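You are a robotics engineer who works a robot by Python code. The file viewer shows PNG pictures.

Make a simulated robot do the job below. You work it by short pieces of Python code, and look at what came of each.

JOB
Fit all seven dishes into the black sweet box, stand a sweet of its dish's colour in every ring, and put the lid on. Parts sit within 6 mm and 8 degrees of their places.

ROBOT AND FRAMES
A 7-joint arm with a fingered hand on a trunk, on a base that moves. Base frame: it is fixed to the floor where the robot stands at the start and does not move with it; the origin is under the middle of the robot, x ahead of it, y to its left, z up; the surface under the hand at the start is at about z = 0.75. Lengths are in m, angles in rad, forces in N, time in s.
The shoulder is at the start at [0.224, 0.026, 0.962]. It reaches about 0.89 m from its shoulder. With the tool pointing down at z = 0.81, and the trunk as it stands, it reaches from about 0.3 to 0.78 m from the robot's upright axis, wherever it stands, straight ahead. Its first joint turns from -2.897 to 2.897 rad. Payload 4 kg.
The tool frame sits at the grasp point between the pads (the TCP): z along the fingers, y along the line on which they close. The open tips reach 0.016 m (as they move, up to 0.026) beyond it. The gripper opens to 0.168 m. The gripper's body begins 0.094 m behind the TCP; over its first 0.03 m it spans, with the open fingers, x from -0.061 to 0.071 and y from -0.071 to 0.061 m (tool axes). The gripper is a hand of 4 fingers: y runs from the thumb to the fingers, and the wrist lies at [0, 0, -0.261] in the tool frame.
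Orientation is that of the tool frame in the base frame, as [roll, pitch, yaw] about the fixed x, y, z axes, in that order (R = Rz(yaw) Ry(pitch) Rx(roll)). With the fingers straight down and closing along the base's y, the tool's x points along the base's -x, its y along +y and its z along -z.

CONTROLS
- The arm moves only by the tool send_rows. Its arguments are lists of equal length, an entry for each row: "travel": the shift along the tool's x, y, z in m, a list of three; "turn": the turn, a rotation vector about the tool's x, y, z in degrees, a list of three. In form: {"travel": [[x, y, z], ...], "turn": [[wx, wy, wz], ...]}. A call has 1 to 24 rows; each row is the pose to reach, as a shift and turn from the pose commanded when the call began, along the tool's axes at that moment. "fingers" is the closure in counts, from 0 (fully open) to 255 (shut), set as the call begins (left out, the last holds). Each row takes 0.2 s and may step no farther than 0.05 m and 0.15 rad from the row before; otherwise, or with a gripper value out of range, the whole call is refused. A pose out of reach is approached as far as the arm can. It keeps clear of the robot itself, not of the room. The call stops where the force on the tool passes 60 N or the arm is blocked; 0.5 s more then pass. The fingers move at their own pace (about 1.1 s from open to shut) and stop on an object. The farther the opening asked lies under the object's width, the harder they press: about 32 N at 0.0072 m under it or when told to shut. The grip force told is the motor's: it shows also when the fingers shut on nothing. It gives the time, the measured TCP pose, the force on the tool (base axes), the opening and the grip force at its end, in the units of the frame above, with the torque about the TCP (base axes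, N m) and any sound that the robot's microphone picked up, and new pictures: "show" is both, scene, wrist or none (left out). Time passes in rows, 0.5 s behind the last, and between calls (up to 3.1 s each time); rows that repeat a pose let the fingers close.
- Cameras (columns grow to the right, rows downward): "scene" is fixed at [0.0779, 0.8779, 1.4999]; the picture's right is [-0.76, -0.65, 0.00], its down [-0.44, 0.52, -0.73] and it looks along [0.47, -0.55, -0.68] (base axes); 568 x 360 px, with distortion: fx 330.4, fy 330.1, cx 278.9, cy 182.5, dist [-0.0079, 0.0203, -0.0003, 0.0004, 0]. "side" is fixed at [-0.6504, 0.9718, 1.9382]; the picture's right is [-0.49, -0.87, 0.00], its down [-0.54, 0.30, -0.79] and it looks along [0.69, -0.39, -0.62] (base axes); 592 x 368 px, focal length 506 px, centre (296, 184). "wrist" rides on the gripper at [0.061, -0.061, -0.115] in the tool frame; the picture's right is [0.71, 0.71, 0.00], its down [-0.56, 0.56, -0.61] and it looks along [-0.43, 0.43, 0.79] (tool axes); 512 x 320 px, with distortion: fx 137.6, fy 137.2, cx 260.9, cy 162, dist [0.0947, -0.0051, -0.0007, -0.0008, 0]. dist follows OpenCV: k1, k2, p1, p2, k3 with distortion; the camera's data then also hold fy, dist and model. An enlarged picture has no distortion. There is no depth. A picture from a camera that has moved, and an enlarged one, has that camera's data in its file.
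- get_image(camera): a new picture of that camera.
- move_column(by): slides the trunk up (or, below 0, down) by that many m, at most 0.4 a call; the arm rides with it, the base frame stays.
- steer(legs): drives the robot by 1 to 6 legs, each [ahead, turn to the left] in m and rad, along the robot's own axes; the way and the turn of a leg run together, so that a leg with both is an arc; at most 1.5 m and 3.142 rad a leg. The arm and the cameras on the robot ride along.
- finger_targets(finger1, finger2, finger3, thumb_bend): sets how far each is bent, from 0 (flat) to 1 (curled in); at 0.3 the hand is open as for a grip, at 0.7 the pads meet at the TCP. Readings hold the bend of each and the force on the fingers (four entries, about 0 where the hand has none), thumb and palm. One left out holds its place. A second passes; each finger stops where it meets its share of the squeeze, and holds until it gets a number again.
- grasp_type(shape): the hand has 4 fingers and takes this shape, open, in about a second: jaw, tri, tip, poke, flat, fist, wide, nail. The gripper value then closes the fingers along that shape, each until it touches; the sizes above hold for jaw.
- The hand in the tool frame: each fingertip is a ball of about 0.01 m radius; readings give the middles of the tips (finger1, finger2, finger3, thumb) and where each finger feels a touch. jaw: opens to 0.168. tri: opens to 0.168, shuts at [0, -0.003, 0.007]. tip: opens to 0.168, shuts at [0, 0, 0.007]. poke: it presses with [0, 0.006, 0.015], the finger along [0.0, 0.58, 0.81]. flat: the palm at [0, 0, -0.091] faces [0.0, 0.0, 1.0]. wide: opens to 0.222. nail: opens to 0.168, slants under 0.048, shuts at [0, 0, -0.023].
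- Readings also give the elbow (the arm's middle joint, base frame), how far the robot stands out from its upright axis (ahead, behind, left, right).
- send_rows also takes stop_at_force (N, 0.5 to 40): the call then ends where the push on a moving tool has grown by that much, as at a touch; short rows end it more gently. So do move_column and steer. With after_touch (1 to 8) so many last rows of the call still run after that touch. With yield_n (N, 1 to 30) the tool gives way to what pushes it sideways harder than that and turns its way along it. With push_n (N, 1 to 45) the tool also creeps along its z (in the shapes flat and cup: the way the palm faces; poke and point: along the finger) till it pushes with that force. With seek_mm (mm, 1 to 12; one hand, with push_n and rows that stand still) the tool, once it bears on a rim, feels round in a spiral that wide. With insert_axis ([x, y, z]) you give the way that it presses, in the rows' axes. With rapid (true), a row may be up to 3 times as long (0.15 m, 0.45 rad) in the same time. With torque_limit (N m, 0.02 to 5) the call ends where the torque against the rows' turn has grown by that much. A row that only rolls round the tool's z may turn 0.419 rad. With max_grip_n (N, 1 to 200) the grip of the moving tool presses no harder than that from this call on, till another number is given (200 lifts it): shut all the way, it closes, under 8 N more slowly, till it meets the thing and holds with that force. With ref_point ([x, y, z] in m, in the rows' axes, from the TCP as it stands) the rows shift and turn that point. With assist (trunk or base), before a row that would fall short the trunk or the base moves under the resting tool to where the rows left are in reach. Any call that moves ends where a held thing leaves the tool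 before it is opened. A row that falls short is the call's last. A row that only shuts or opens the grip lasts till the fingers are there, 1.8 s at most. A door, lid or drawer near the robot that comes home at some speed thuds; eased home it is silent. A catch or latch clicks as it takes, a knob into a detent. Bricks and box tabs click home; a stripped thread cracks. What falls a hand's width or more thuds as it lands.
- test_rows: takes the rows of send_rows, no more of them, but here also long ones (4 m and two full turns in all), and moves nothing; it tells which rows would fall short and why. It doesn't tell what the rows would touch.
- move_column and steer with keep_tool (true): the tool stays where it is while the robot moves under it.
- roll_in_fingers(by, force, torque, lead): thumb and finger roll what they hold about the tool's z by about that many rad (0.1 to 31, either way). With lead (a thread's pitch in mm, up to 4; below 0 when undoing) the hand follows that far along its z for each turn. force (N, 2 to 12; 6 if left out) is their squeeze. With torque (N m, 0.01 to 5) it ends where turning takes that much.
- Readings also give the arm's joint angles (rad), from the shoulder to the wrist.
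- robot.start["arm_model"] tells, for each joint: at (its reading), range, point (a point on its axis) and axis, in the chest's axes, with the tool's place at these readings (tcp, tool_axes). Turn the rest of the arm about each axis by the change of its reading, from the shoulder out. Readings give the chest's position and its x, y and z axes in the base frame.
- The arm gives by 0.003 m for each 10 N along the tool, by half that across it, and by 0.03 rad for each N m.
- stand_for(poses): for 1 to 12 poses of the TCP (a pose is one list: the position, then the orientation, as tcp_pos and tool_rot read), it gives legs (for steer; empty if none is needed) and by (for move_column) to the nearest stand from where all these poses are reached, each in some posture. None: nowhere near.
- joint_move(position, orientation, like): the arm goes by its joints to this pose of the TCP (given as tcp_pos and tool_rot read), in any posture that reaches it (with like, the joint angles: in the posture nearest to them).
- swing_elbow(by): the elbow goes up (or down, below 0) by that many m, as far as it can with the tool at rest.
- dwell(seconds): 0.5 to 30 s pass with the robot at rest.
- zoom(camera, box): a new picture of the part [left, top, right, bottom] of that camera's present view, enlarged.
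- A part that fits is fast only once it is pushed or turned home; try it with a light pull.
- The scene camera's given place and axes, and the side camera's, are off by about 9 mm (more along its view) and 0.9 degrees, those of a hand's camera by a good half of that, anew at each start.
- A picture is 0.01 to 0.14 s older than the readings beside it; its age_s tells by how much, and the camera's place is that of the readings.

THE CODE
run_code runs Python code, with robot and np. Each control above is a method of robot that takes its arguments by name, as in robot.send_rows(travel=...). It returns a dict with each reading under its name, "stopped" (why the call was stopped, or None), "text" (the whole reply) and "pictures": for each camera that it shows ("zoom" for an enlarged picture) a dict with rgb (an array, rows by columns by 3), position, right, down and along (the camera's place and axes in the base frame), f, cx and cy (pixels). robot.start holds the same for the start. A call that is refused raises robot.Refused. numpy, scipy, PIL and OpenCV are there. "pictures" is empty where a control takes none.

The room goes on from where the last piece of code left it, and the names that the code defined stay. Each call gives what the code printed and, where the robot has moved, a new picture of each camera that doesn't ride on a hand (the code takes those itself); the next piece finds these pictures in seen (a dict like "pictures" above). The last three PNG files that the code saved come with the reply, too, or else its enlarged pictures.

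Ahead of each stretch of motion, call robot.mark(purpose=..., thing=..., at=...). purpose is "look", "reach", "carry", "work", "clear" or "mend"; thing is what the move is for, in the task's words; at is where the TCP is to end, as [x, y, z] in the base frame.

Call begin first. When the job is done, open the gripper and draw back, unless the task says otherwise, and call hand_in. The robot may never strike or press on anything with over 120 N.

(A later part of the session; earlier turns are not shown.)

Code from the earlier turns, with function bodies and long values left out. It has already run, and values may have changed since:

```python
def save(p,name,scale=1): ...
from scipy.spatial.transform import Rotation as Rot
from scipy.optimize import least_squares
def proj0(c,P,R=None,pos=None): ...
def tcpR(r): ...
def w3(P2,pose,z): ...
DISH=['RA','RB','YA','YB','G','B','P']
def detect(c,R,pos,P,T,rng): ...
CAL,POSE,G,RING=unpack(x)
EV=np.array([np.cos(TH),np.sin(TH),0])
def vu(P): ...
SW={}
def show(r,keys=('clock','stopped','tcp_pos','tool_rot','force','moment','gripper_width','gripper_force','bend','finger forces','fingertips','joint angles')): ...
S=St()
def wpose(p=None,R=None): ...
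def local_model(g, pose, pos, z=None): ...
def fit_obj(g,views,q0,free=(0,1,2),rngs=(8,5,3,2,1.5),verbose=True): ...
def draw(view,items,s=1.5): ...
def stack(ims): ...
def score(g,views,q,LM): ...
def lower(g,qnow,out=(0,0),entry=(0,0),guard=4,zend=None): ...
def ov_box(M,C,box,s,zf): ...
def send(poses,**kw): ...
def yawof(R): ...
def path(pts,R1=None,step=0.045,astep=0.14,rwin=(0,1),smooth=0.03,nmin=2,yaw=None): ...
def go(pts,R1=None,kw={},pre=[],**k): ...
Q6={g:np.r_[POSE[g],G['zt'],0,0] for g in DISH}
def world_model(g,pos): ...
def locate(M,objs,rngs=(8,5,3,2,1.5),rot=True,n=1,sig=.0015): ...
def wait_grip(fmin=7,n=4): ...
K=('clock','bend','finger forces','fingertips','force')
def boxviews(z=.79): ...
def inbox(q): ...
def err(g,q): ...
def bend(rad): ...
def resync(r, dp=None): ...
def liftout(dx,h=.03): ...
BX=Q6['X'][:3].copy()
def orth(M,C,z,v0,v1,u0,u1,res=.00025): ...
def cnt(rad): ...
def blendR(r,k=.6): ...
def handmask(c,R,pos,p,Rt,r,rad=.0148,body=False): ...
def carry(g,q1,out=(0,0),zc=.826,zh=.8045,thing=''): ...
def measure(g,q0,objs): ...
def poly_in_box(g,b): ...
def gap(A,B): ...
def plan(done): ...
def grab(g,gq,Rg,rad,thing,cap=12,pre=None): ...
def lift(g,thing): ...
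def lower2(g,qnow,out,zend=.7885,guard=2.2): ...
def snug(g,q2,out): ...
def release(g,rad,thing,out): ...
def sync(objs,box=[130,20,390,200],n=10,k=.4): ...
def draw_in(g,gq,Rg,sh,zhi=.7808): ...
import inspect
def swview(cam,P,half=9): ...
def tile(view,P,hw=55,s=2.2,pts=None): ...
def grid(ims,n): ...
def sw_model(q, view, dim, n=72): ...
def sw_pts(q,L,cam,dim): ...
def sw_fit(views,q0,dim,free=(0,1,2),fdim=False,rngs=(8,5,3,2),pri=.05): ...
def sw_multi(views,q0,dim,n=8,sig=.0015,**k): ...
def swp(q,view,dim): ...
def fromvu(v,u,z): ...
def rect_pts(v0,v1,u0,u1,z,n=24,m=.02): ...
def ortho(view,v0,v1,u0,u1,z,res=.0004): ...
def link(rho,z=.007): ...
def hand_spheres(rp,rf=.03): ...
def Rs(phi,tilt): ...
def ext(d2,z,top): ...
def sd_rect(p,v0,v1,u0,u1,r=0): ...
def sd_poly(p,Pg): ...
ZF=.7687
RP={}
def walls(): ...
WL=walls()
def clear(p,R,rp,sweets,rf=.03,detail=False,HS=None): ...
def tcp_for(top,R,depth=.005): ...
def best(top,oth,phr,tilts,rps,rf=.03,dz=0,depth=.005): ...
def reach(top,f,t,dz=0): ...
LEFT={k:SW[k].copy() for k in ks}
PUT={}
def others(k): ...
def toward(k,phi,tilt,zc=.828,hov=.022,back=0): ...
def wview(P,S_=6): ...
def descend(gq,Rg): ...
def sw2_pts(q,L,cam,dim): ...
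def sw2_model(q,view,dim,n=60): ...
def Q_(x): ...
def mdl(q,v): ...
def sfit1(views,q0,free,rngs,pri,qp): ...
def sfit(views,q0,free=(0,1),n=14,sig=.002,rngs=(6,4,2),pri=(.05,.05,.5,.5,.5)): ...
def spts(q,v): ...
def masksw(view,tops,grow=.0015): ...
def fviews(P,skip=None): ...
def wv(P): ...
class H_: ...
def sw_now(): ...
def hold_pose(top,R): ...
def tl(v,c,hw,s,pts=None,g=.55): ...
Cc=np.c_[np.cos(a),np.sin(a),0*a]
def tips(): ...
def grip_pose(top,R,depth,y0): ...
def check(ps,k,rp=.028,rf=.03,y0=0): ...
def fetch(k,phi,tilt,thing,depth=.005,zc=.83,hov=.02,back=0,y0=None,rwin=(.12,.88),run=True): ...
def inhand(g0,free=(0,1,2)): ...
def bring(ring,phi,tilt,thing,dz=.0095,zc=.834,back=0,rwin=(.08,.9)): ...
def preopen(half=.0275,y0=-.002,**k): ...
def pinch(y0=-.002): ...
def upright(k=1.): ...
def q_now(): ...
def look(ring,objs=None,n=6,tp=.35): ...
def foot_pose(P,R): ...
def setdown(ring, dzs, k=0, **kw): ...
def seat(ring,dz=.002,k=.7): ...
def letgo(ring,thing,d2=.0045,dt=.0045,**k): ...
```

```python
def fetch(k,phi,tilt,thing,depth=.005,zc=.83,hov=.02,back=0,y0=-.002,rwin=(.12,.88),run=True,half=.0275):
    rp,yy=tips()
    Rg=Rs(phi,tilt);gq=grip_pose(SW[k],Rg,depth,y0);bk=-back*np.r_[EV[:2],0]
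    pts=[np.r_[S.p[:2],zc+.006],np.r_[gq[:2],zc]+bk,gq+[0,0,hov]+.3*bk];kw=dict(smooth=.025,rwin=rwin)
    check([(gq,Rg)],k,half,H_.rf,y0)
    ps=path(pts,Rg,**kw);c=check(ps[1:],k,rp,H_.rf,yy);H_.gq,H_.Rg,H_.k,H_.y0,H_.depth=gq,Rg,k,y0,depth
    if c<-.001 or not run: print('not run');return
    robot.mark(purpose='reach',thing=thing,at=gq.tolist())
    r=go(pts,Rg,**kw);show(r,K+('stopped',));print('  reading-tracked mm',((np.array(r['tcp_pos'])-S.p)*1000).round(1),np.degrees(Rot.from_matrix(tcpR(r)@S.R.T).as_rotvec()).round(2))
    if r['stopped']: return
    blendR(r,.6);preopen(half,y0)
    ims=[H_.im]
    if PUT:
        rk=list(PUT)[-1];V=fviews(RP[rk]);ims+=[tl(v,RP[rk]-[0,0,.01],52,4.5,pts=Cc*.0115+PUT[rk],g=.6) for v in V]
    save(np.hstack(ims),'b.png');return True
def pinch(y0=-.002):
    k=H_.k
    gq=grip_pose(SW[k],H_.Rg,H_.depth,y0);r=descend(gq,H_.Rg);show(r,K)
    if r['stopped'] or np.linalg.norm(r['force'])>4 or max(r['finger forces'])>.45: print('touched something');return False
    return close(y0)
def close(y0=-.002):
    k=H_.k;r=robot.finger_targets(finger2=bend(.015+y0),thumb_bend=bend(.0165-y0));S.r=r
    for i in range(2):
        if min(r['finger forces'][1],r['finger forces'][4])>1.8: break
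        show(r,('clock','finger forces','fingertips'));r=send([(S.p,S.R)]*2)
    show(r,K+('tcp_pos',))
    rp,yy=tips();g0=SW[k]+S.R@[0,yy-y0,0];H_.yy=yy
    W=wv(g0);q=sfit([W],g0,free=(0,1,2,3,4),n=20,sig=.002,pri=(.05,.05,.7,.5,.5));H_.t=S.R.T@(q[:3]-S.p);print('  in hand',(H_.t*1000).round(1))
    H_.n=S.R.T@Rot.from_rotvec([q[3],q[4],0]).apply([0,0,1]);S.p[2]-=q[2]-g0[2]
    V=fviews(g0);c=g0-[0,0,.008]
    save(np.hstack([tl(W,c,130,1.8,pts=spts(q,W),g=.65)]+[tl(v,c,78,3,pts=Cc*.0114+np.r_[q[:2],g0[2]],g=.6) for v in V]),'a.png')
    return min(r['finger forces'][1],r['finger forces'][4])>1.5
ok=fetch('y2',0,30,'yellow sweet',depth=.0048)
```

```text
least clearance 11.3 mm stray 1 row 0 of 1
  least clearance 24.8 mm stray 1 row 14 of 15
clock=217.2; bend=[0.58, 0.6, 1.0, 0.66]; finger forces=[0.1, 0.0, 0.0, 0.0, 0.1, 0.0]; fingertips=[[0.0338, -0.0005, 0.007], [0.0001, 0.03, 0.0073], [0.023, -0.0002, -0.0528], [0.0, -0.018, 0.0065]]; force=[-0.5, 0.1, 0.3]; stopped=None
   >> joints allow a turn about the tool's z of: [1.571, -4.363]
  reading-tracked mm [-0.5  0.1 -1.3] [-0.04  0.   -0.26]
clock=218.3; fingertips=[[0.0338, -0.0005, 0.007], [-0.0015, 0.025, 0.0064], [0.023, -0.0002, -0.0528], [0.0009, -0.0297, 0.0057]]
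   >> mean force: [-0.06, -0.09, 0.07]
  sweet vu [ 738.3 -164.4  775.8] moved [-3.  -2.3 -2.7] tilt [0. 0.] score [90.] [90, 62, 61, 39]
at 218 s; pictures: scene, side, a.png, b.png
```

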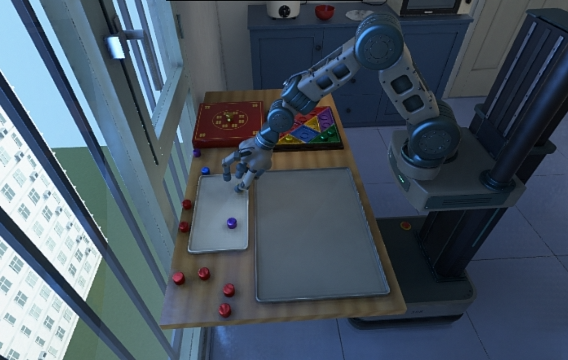

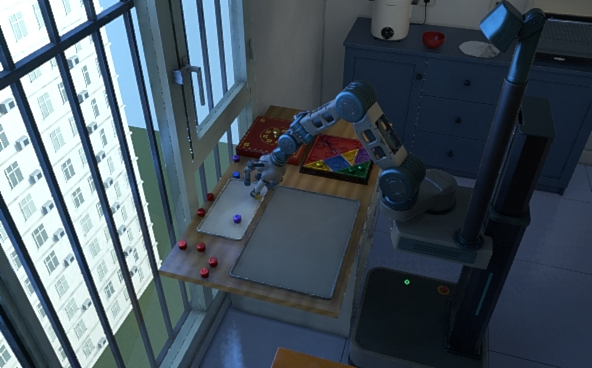

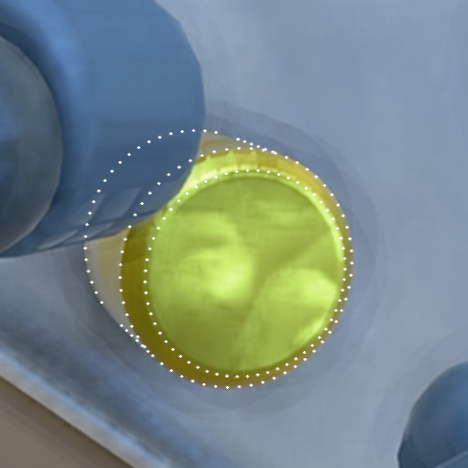

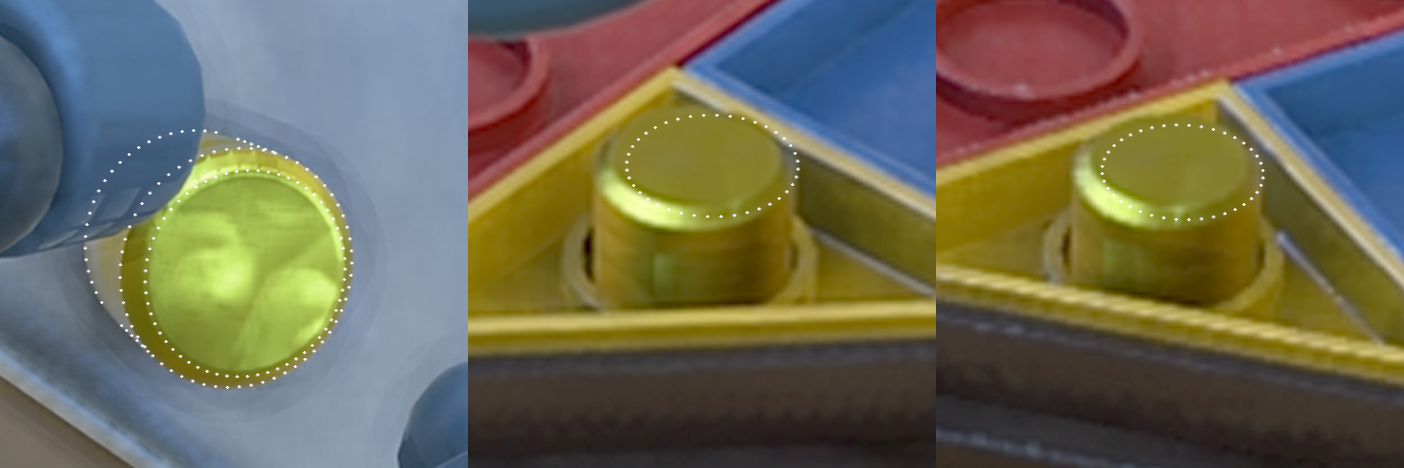

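```python
def remeasure(objs=None,pic=True):
    global BX,WL
    V=boxviews(.785)
    for v in V: masksw(v,list(PUT.values()),.002)
    for k in objs or ['X']+DISH:
        best=[];rs=np.random.RandomState(0);LM=[local_model(k,Q6[k],v[2]) for v in V]
        for i in range(6):
            q,_=fit_obj(k,V,Q6[k]+(i>0)*rs.randn(6)*[.0012,.0012,.005,0,0,0],(0,1,2),rngs=(4,2,1.5),verbose=False);best.append((score(k,V,q,LM),q))
        sc,q=max(best,key=lambda t:t[0]);print(' ',k,'moved',(vu(q[:2]-Q6[k][:2])*1000).round(1),np.degrees(q[2]-Q6[k][2]).round(2),'score',round(sc));NEW[k]=(q,sc)
    if pic: save(draw(V[0],[(k,NEW[k][0]) for k in NEW],1.5),'a.png')
def accept(keys):
    global WL
    for k in keys:
        Q6[k]=NEW[k][0].copy()
        if k in DISH:
            for i,p in enumerate(w3(RING[k],Q6[k][:3],ZF+.02)):
                if k+str(i) in PUT: PUT[k+str(i)][:2]+=p[:2]-RP[k+str(i)][:2]
                RP[k+str(i)]=p
    WL=walls()
NEW={}; remeasure()
```

```text
X moved [ 0.1 -0. ] -0.03 score 235
  RA moved [ 0.1 -2.2] 0.03 score 147
  RB moved [ 0. -0.] 0.07 score 188
  YA moved [ 0. -0.] 0.01 score 198
  YB moved [ 1.5 -1.8] 0.44 score 91
  G moved [ 0.1 -0.1] -0.08 score 148
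  B moved [-0.   0.4] 0.04 score 231
  P moved [ 0.1 -0.1] -0.07 score 255
at 218 s; pictures: a.png
```

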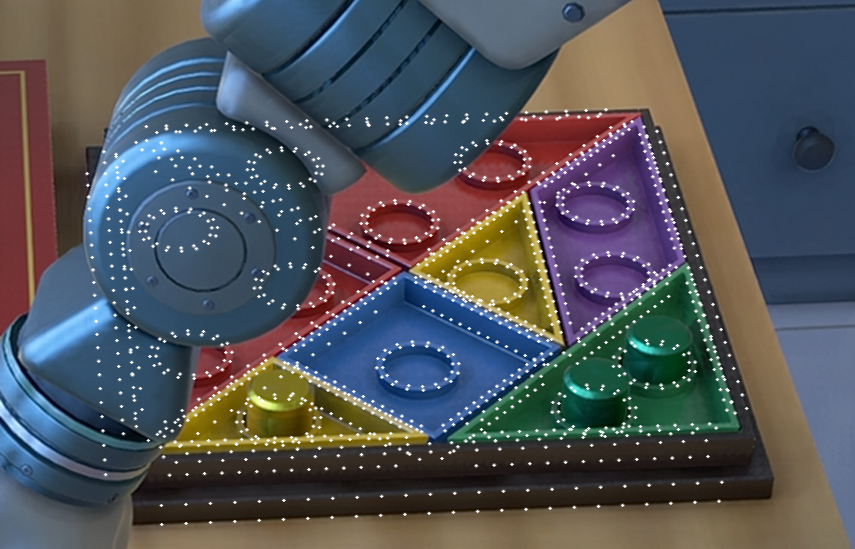

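```python
accept(['X']+DISH)
ok=pinch();print(ok)
```

```text
clock=219.6; bend=[0.58, 0.63, 1.0, 0.6]; finger forces=[0.1, 0.0, 0.0, 0.0, 0.0, 0.0]; fingertips=[[0.0338, -0.0005, 0.007], [-0.0015, 0.025, 0.0064], [0.023, -0.0002, -0.0528], [0.0007, -0.0298, 0.0069]]; force=[-0.3, -0.3, -0.3]
   >> joints allow a turn about the tool's z of: [1.571, -4.363]
clock=220.9; bend=[0.58, 0.63, 1.0, 0.66]; finger forces=[0.0, 2.5, 0.0, 0.0, 2.8, 0.0]; fingertips=[[0.0338, -0.0005, 0.007], [0.0001, 0.0238, 0.0087], [0.023, -0.0002, -0.0528], [0.0007, -0.0197, 0.0072]]; force=[0.0, 0.9, 1.3]; tcp_pos=[0.6437, 0.3915, 0.7763]
   >> mean force: [-0.2, -0.09, 0.4]
   >> touch: [-, [0.0012, 0.0151, 0.0083], -, [0.0002, -0.0117, 0.0083]]
  sweet vu [ 742.3 -167.3  778.2] moved [ 1.  -1.1 -0.3] tilt [1.3 0.6] score [64.] [62, 62, 58, 54]
  in hand [3.1 3.2 3.6]
True
at 221 s; pictures: scene, side, a.png
```

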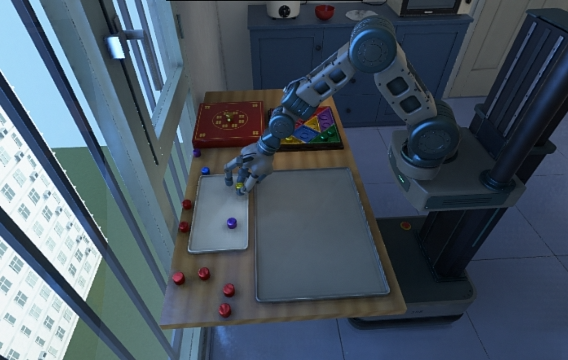

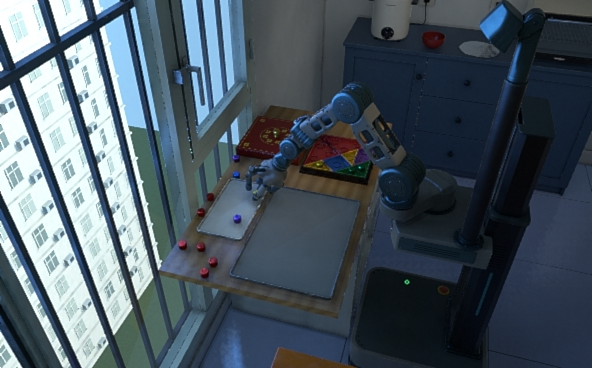

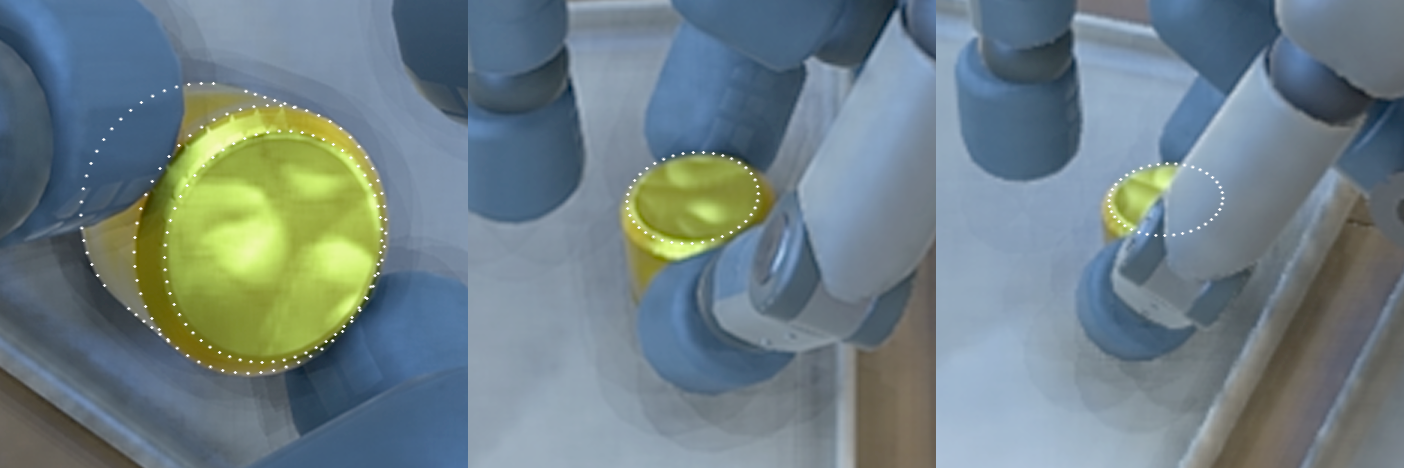

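```python
def bring(ring,phi,tilt,thing,dz=.0095,zc=.836,back=0,rwin=(.08,.9)):
    k=H_.k;Rp=Rs(phi,tilt);n=Rp@H_.n;Rp=Rot.from_rotvec(.5*np.cross(n,[0,0,1])).as_matrix()@Rp
    ph=foot_pose(RP[ring]+[0,0,dz],Rp);bk=-back*np.r_[EV[:2],0];H_.Rp=Rp
    pts=[np.r_[S.p[:2],zc]+bk,np.r_[ph[:2],zc],ph];kw=dict(smooth=.028,rwin=rwin)
    LEFT.pop(k,None);ps=path(pts,Rp,**kw);rp,yy=tips()
    check([(ph-[0,0,dz-.002],Rp)],k,rp,H_.rf,yy)
    if check(ps,k,rp,H_.rf,yy)<-.001: print('not run');return
    robot.mark(purpose='carry',thing=thing,at=(ph-[0,0,dz-.002]).tolist())
    r=go(pts,Rp,**kw);show(r,K+('stopped',));print('  reading-tracked mm',((np.array(r['tcp_pos'])-S.p)*1000).round(1),np.degrees(Rot.from_matrix(tcpR(r)@S.R.T).as_rotvec()).round(2))
    blendR(r,.5);return look(ring)
off=bring('YA0',0,30,'yellow sweet')
```

```text
least clearance -2.0 mm walls 3 row 0 of 1
  least clearance 4.1 mm walls 3 row 13 of 14
clock=224.2; bend=[0.58, 0.63, 1.0, 0.66]; finger forces=[0.0, 1.4, 0.1, 0.0, 1.4, 0.0]; fingertips=[[0.0338, -0.0005, 0.007], [0.0008, 0.022, 0.0097], [0.023, -0.0002, -0.0528], [-0.0001, -0.0196, 0.0072]]; force=[0.3, -0.2, 0.3]; stopped=None
   >> touch: [-, [0.0003, 0.0135, 0.0094], -, [0.0006, -0.012, 0.0092]]
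   >> joints allow a turn about the tool's z of: [2.793, -3.491]
  reading-tracked mm [-0.9 -3.5 -3.1] [0.01 0.05 0.26]
  vision-tracked vu mm [-2.3103 -0.4291 -1.4339] deg [ 0.0172 -0.4091  0.0125] score [136, 123, 120, 119, 101, 101] of 286
  sweet vu [ 467.5 -484.9  796.7] moved [ 0.7 -1.1 -0.1] tilt [ 1.9 -0.1] score [67.] [66, 65, 64, 37]
  foot off ring [-1.5 -0.   8. ]
at 224 s; pictures: scene, side, a.png
```

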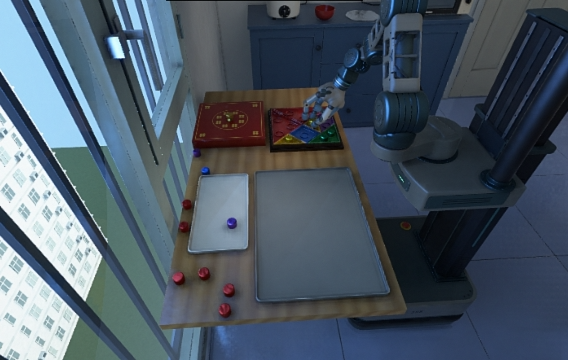

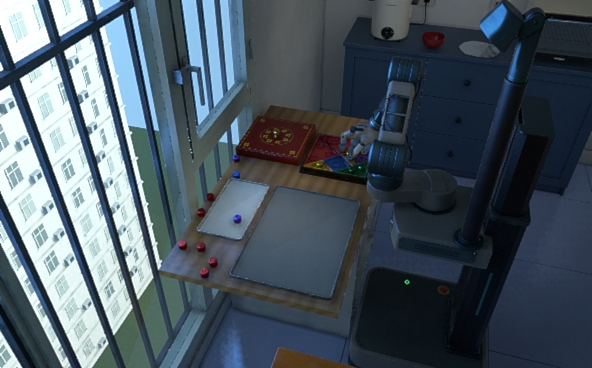

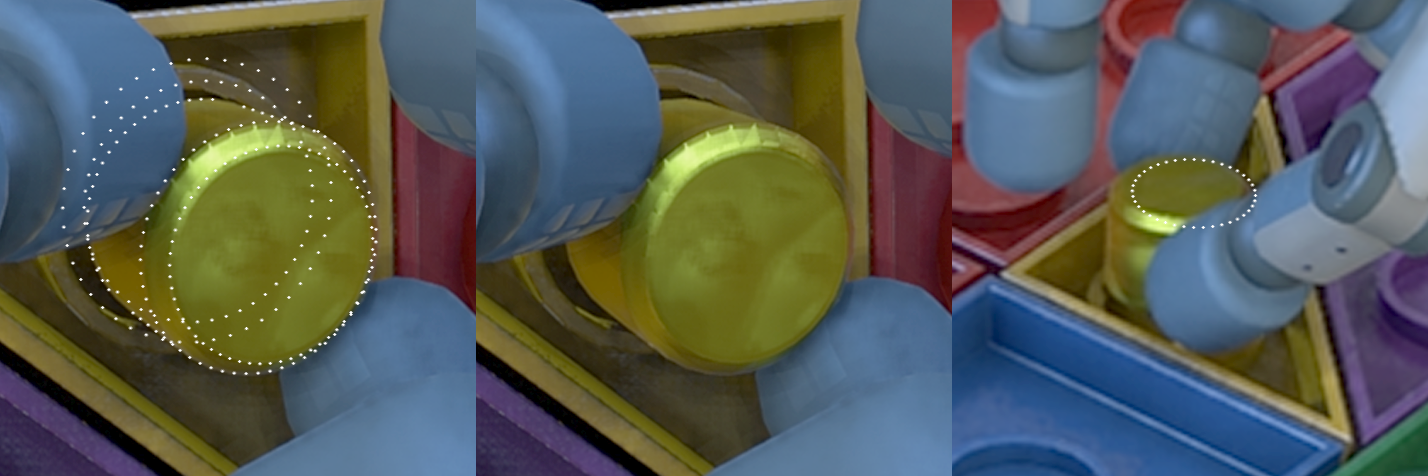

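```python
def locate2(M,objs,n=30,sig=.0025):
    R0_,pos0=wpose();L=[world_model(g,pos0) for g in objs];P=np.vstack([m[0] for m in L]);T=np.vstack([m[1] for m in L])
    fr=((P-pos0)@R0_)[:,2]>0.05;P=P[fr];T=T[fr];uv=proj0(M,P,R0_,pos0);H,W=M['mask'].shape
    ins=(uv[:,0]>0)&(uv[:,0]<W-1)&(uv[:,1]>0)&(uv[:,1]<H-1);P,T,uv=P[ins],T[ins],uv[ins];m=M['mask'][uv[:,1].astype(int),uv[:,0].astype(int)]>0;P,T=P[m],T[m]
    def f(x):
        Rt=Rot.from_rotvec(x[:3]).as_matrix()@S.R;return wpose(S.p+x[3:],Rt)
    best=[];rs=np.random.RandomState(1);w=np.array([1/.002]*3+[1/.01]*3)
    for i in range(n):
        x=np.r_[0,0,0,rs.randn(3)*sig*[1,1,.6]*(i>0)]
        for rng in (6,4,2.5,1.5):
            e,nn,ok,st=detect(M,*f(x),P,T,rng)
            s=least_squares(lambda x:np.r_[(np.sum((proj0(M,P,*f(x))-e)*nn,1)*np.minimum(1,st/10))[ok],x*w*.5],x,loss='cauchy',f_scale=max(.5,rng/4),x_scale=.001,max_nfev=15);x=s.x
        d=np.sum((proj0(M,P,*f(x))-e)*nn,1);best.append((np.sum(ok*np.minimum(st/15,1)*np.exp(-d**2/.72)),x,ok.sum()))
        sc=sorted([b[0] for b in best])[::-1]
        if len(sc)>=8 and sc[2]>.97*sc[0] and sc[0]>.55*len(P)*.85: break
    best.sort(key=lambda t:-t[0]);sc,x,k=best[0]
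    print('  vision-tracked vu mm',(vu(x[3:])*1000).round(1),'deg',np.degrees(vu(x[:3])).round(2),'score',[round(b[0]) for b in best[:6]],'of',k,len(P),'tries',len(best))
    return S.p+x[3:],Rot.from_rotvec(x[:3]).as_matrix()@S.R,*f(x)
src=inspect.getsource(look).replace('locate(M,objs,n=n,sig=.002)','locate2(M,objs)');exec(src)
off=look('YA0')
```

```text
vision-tracked vu mm [ 2.7 -2.2 -1.5] deg [0.01 0.34 0.16] score [193, 192, 144, 142, 141, 139] of 334 409 tries 30
  sweet vu [ 470.2 -487.   795.3] moved [-0.   0.   0.2] tilt [1.9 0.2] score [66.] [65, 65, 64, 64]
  foot off ring [ 1.1 -2.2  6.6]
at 224 s; pictures: a.png
```

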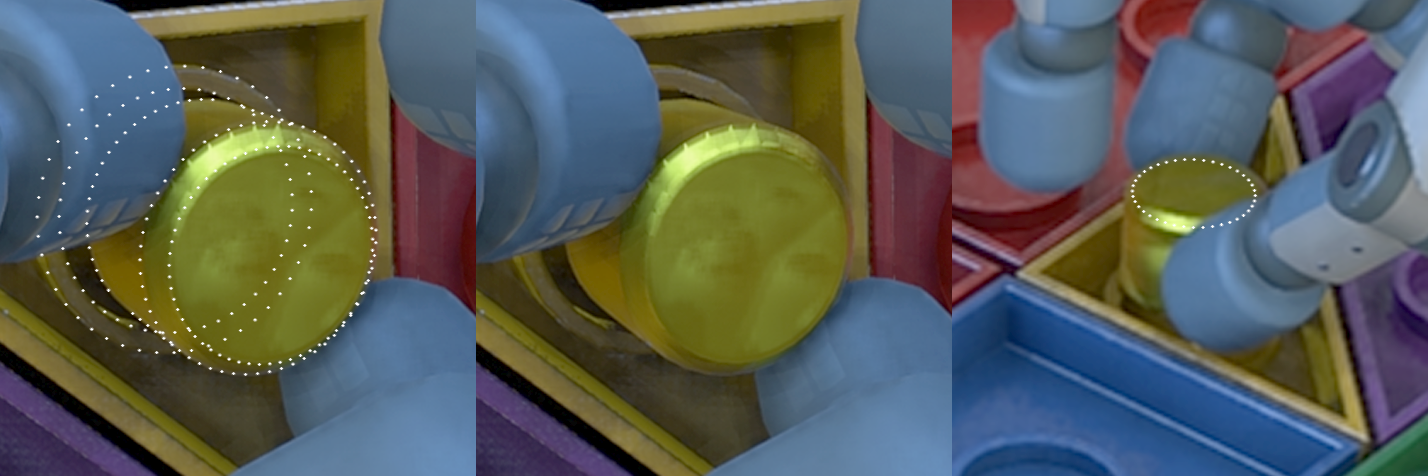

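```python
r=setdown('YA0',(.0068,.0066),k=.6)
off=look('YA0')
```

```text
clock=224.7; bend=[0.58, 0.63, 1.0, 0.66]; finger forces=[0.1, 1.5, 0.0, 0.0, 1.5, 0.0]; fingertips=[[0.0338, -0.0005, 0.007], [0.0008, 0.022, 0.0097], [0.023, -0.0002, -0.0528], [-0.0001, -0.0196, 0.0072]]; force=[-0.3, 0.1, 0.4]; stopped=None; tcp_pos=[0.6646, -0.0252, 0.7967]
   >> touch: [-, [0.0009, 0.015, 0.0083], -, [0.0008, -0.0118, 0.0094]]
   >> joints allow a turn about the tool's z of: [2.793, -3.491]
  vision-tracked vu mm [0.3 0.4 0.3] deg [ 0.3   0.37 -0.1 ] score [221, 220, 220, 207, 207, 148] of 349 400 tries 28
  sweet vu [ 469.3 -484.3  796.2] moved [ 0.1 -0.2  0.6] tilt [2.4 0.7] score [69.] [69, 64, 64, 64]
  foot off ring [0.1 0.7 7.5]
at 225 s; pictures: scene, side, a.png
```

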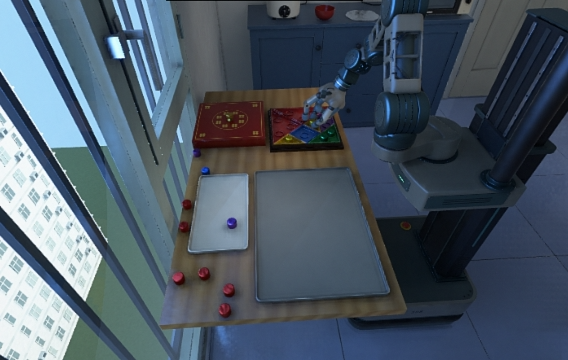

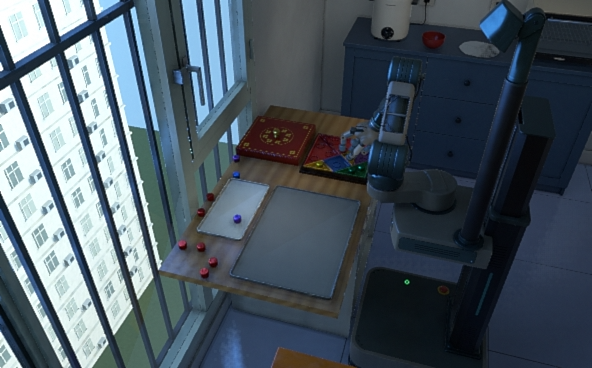

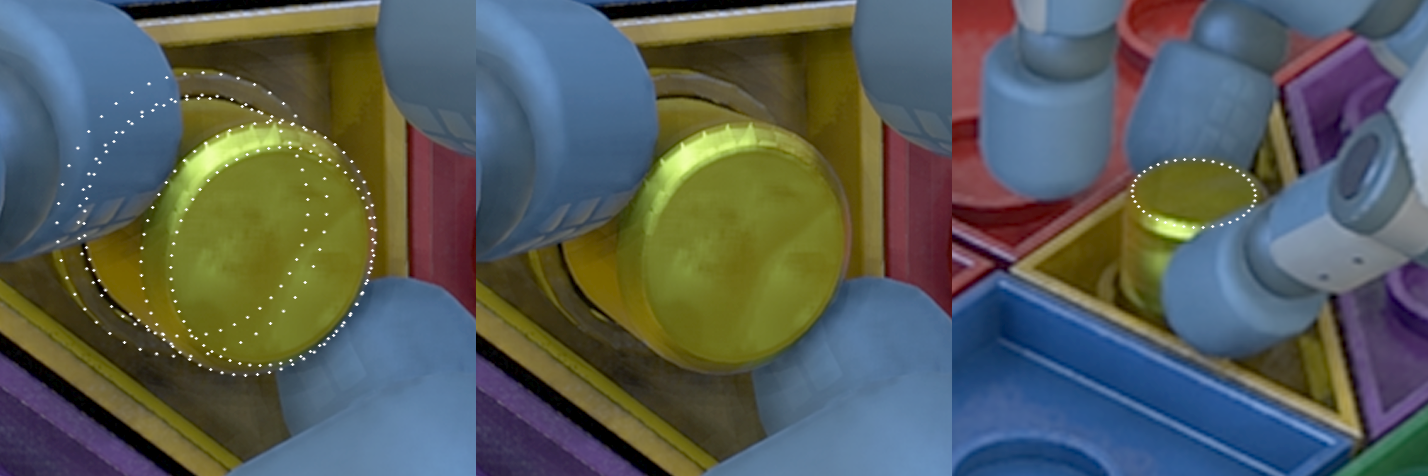

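```python
off=seat('YA0',.003,k=0)
```

```text
clock=226.2; bend=[0.58, 0.63, 1.0, 0.66]; finger forces=[0.1, 1.6, 0.0, 0.1, 1.7, 0.0]; fingertips=[[0.0338, -0.0005, 0.007], [0.0008, 0.022, 0.0097], [0.023, -0.0002, -0.0528], [-0.0001, -0.0196, 0.0072]]; force=[-0.2, 0.2, 1.0]; stopped=None; tcp_pos=[0.6644, -0.0261, 0.7925]
   >> touch: [-, [0.0013, 0.0156, 0.0089], -, [0.0014, -0.0136, 0.0107]]
   >> joints allow a turn about the tool's z of: [2.793, -3.491]
  vision-tracked vu mm [0.1 0.4 0.5] deg [-0.11  0.01 -0.02] score [215, 215, 215, 200, 200, 164] of 345 387 tries 19
  sweet vu [ 469.3 -484.6  792.2] moved [ 0. -0.  0.] tilt [2.2 0.7] score [70.] [70, 70, 70, 70]
  foot off ring [0.1 0.3 3.6]
at 226 s; pictures: scene, side, a.png
```

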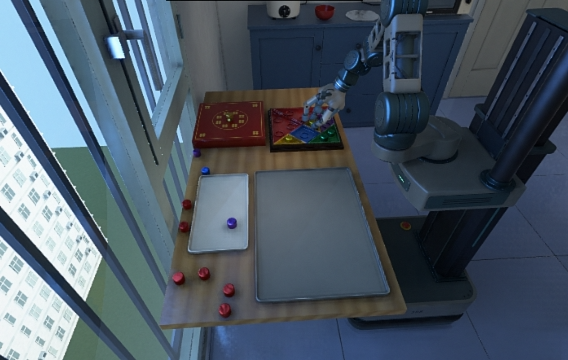

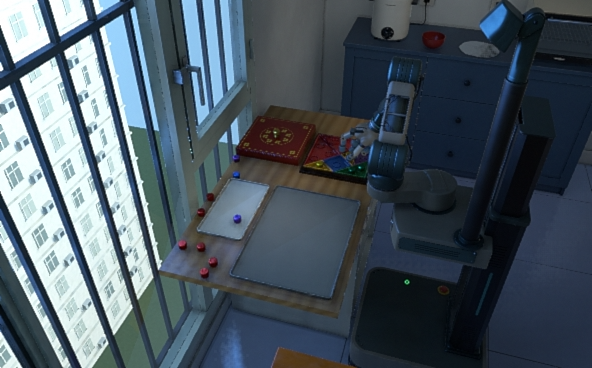

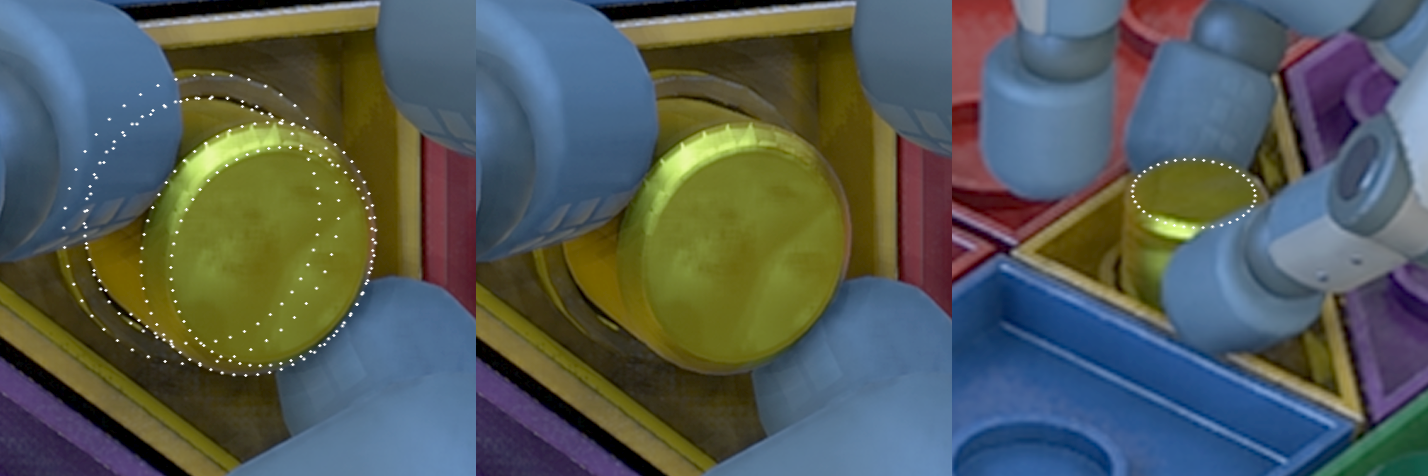

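```python
letgo('YA0','yellow sweet',d2=.0035,dt=.0028)
```

```text
clock=227.4; bend=[0.58, 0.61, 1.0, 0.64]; finger forces=[0.0, 0.0, 0.0, 0.0, 2.4, 0.0]; fingertips=[[0.0338, -0.0005, 0.007], [-0.0002, 0.0268, 0.0078], [0.023, -0.0002, -0.0528], [-0.0001, -0.0235, 0.0081]]; force=[-0.3, -1.7, 1.8]
   >> mean force: [-0.03, -0.85, 0.91]
   >> touch: [-, -, -, [0.004, -0.0246, 0.0191]]
  sweet vu [ 471.6 -483.8  788.7] moved [ 2.6  0.4 -1. ] tilt [0.1 0.4] score [86.] [69, 53, 49, 40]
  off ring [ 2.6  0.4 -0. ]
at 227 s; pictures: scene, side, a.png
```

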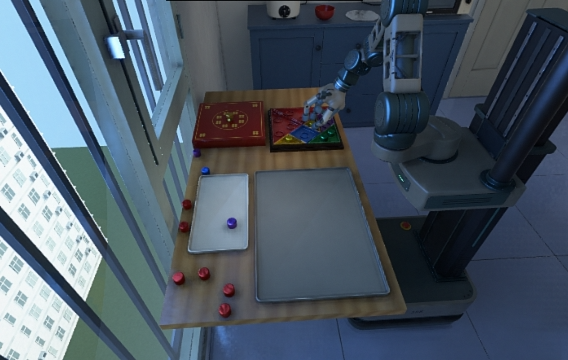

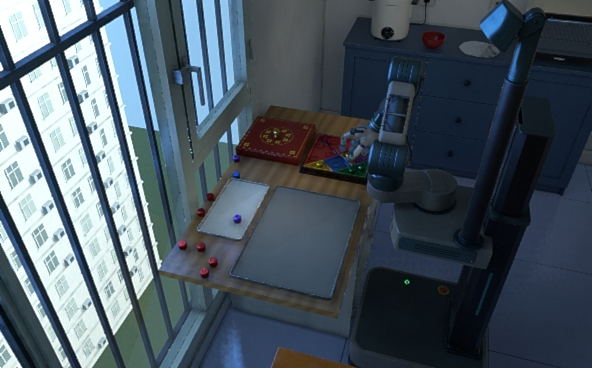

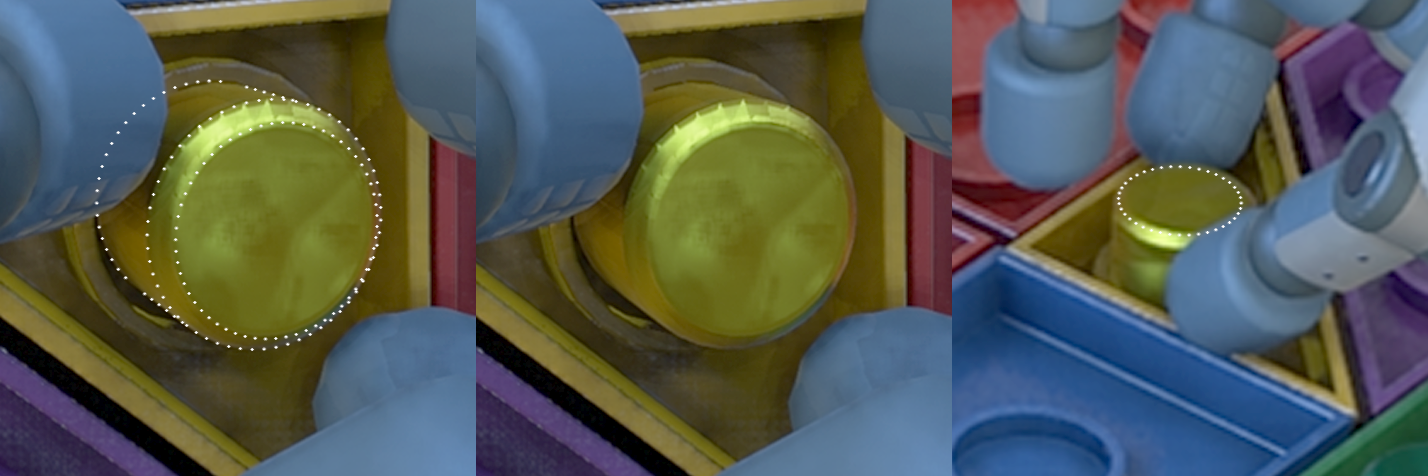

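```python
ok=fetch('p2',-5,30,'purple sweet',depth=.0058)
remeasure(pic=False)
```

```text
least clearance 11.4 mm table 1 row 0 of 1
  least clearance 29.3 mm YA0 1 row 0 of 15
clock=231.1; bend=[0.58, 0.62, 1.0, 0.64]; finger forces=[0.0, 0.0, 0.0, 0.0, 0.0, 0.0]; fingertips=[[0.0338, -0.0005, 0.007], [0.0001, 0.0264, 0.0073], [0.023, -0.0002, -0.0528], [-0.0005, -0.0216, 0.0066]]; force=[-0.3, -0.3, 0.1]; stopped=None
   >> joints allow a turn about the tool's z of: [1.222, -4.887]
  reading-tracked mm [-0.2 -4.6 -1.8] [-0.06 -0.52 -0.44]
clock=232.0; fingertips=[[0.0338, -0.0005, 0.007], [0.0, 0.0245, 0.0065], [0.023, -0.0002, -0.0528], [0.0002, -0.0299, 0.0066]]
   >> mean force: [-0.06, -0.01, 0.38]
  sweet vu [761.3 -24.3 776.1] moved [ 1.  -1.7 -2.4] tilt [0. 0.] score [85.] [85, 84, 69, 66]
  X moved [-0.1  0. ] -0.02 score 172
  RA moved [0. 0.] -0.0 score 105
  RB moved [0.1 0.2] -0.1 score 84
  YA moved [0.9 1.3] -0.09 score 60
  YB moved [-0.  0.] -0.07 score 60
  G moved [-0.   0.1] 0.02 score 96
  B moved [-0.  0.] -0.02 score 126
  P moved [-0.  0.] -0.09 score 80
at 232 s; pictures: scene, side, a.png, b.png
```

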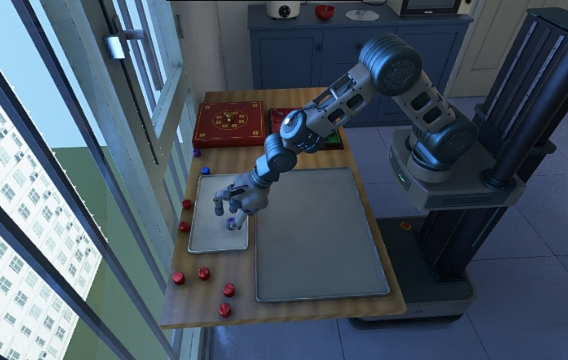

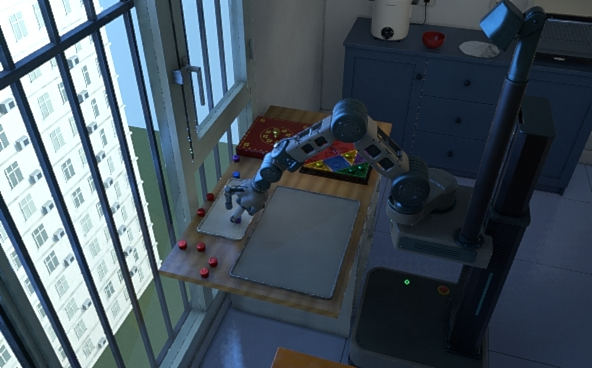

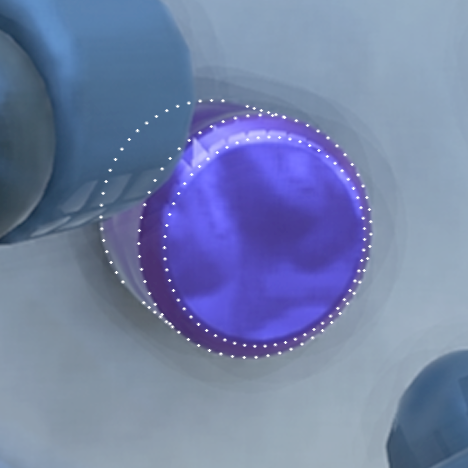

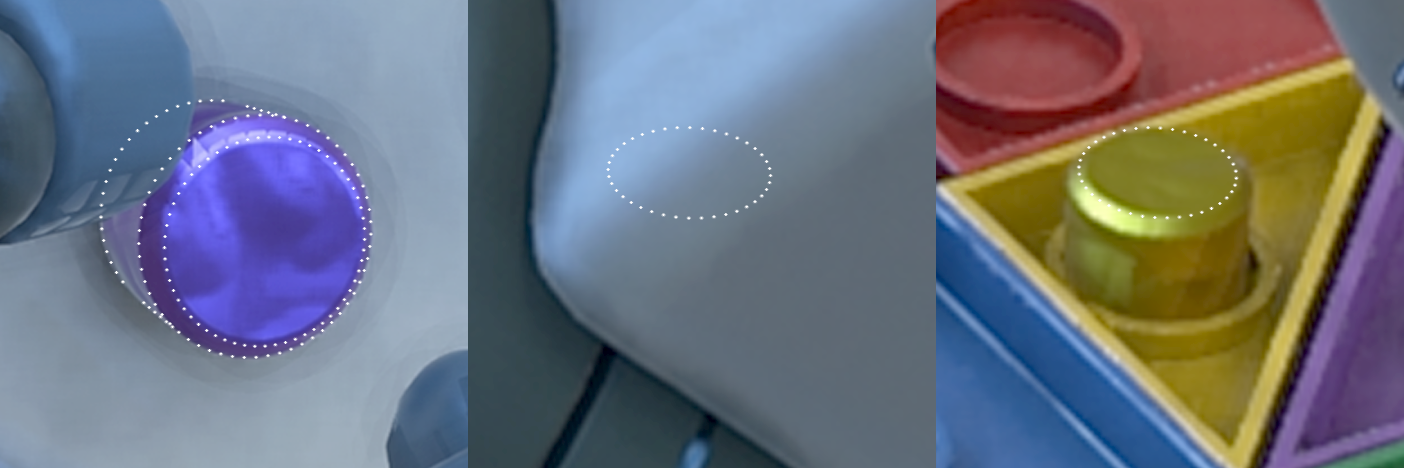

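```python
accept(['YA']);PUT['YA0'][:2]=RP['YA0'][:2]+fromvu(.001,-.0004,0)[:2]
ok=pinch();print(ok)
if ok: off=bring('P1',-32,30,'purple sweet')
```

```text
clock=233.5; bend=[0.58, 0.63, 1.0, 0.6]; finger forces=[0.0, 0.0, 0.1, 0.0, 0.1, 0.0]; fingertips=[[0.0338, -0.0005, 0.007], [0.0, 0.0245, 0.0065], [0.023, -0.0002, -0.0528], [0.0002, -0.0299, 0.0066]]; force=[0.8, 0.5, -0.3]
   >> joints allow a turn about the tool's z of: [1.222, -4.887]
clock=234.7; bend=[0.58, 0.64, 1.0, 0.66]; finger forces=[0.1, 2.3, 0.1, 0.0, 2.4, 0.1]; fingertips=[[0.0338, -0.0005, 0.007], [0.0004, 0.0212, 0.0082], [0.023, -0.0002, -0.0528], [-0.0004, -0.0195, 0.0065]]; force=[-0.5, 0.4, 1.1]; tcp_pos=[0.5616, 0.505, 0.7762]
   >> mean force: [0.01, 0.09, 0.17]
   >> touch: [-, [0.0005, 0.0142, 0.0078], -, [0.0005, -0.0116, 0.0065]]
  sweet vu [759.8 -26.5 778.6] moved [-0.3 -1.   0.1] tilt [-1.7  1.8] score [58.] [41, 36, 35, 35]
  in hand [2.7 1.9 1.8]
True
  least clearance 3.5 mm walls 3 row 0 of 1
  least clearance 8.7 mm walls 3 row 17 of 18
clock=238.8; bend=[0.58, 0.63, 1.0, 0.65]; finger forces=[0.1, 2.5, 0.1, 0.0, 2.4, 0.0]; fingertips=[[0.0338, -0.0005, 0.007], [0.0001, 0.0232, 0.0083], [0.023, -0.0002, -0.0528], [-0.0004, -0.0185, 0.0058]]; force=[-0.4, 0.4, 0.4]; stopped=None
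   >> touch: [-, [-0.0001, 0.0161, 0.0065], -, [-0.001, -0.01, 0.0068]]
   >> joints allow a turn about the tool's z of: [2.443, -3.665]
  reading-tracked mm [ 1.7 -3.3 -4.4] [-0.07 -0.06  0.13]
  vision-tracked vu mm [ 2.  -4.1 -0.5] deg [0.47 0.36 0.17] score [160, 159, 143, 143, 140, 134] of 311 395 tries 30
  sweet vu [ 414.  -492.7  797.6] moved [-0.9 -1.7 -0.1] tilt [4.7 0.5] score [52.] [47, 36, 34, 34]
  foot off ring [ 0.3 -5.6  8.9]
at 239 s; pictures: scene, side, a.png
```

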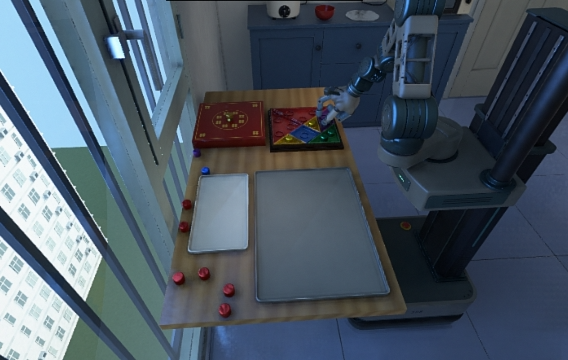

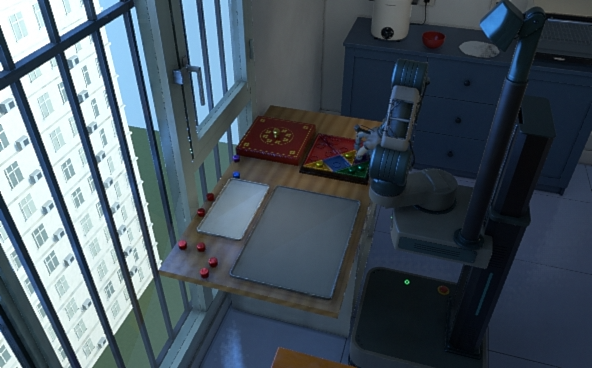

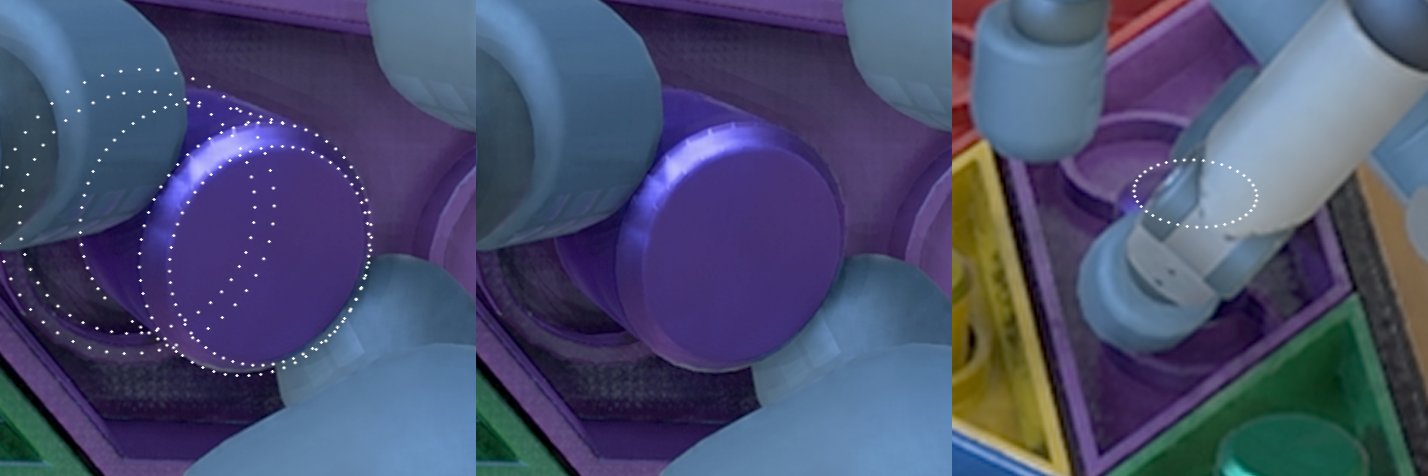

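```python
off=look('P1')
save((255*(draw(H_.W4,[(o,Q6[o]) for o in DISH+['X']],1.2)/255.)**.75).astype(np.uint8),'b.png')
```

```text
vision-tracked vu mm [ 0.5 -0.3 -2.2] deg [-0.4  -0.37 -0.1 ] score [221, 221, 220, 176, 145, 136] of 371 386 tries 14
  sweet vu [ 414.6 -492.7  795.7] moved [0.1 0.3 0.3] tilt [ 6.2 -4.1] score [57.] [57, 57, 57, 57]
  foot off ring [ 2.5 -5.   7.1]
at 239 s; pictures: a.png, b.png
```

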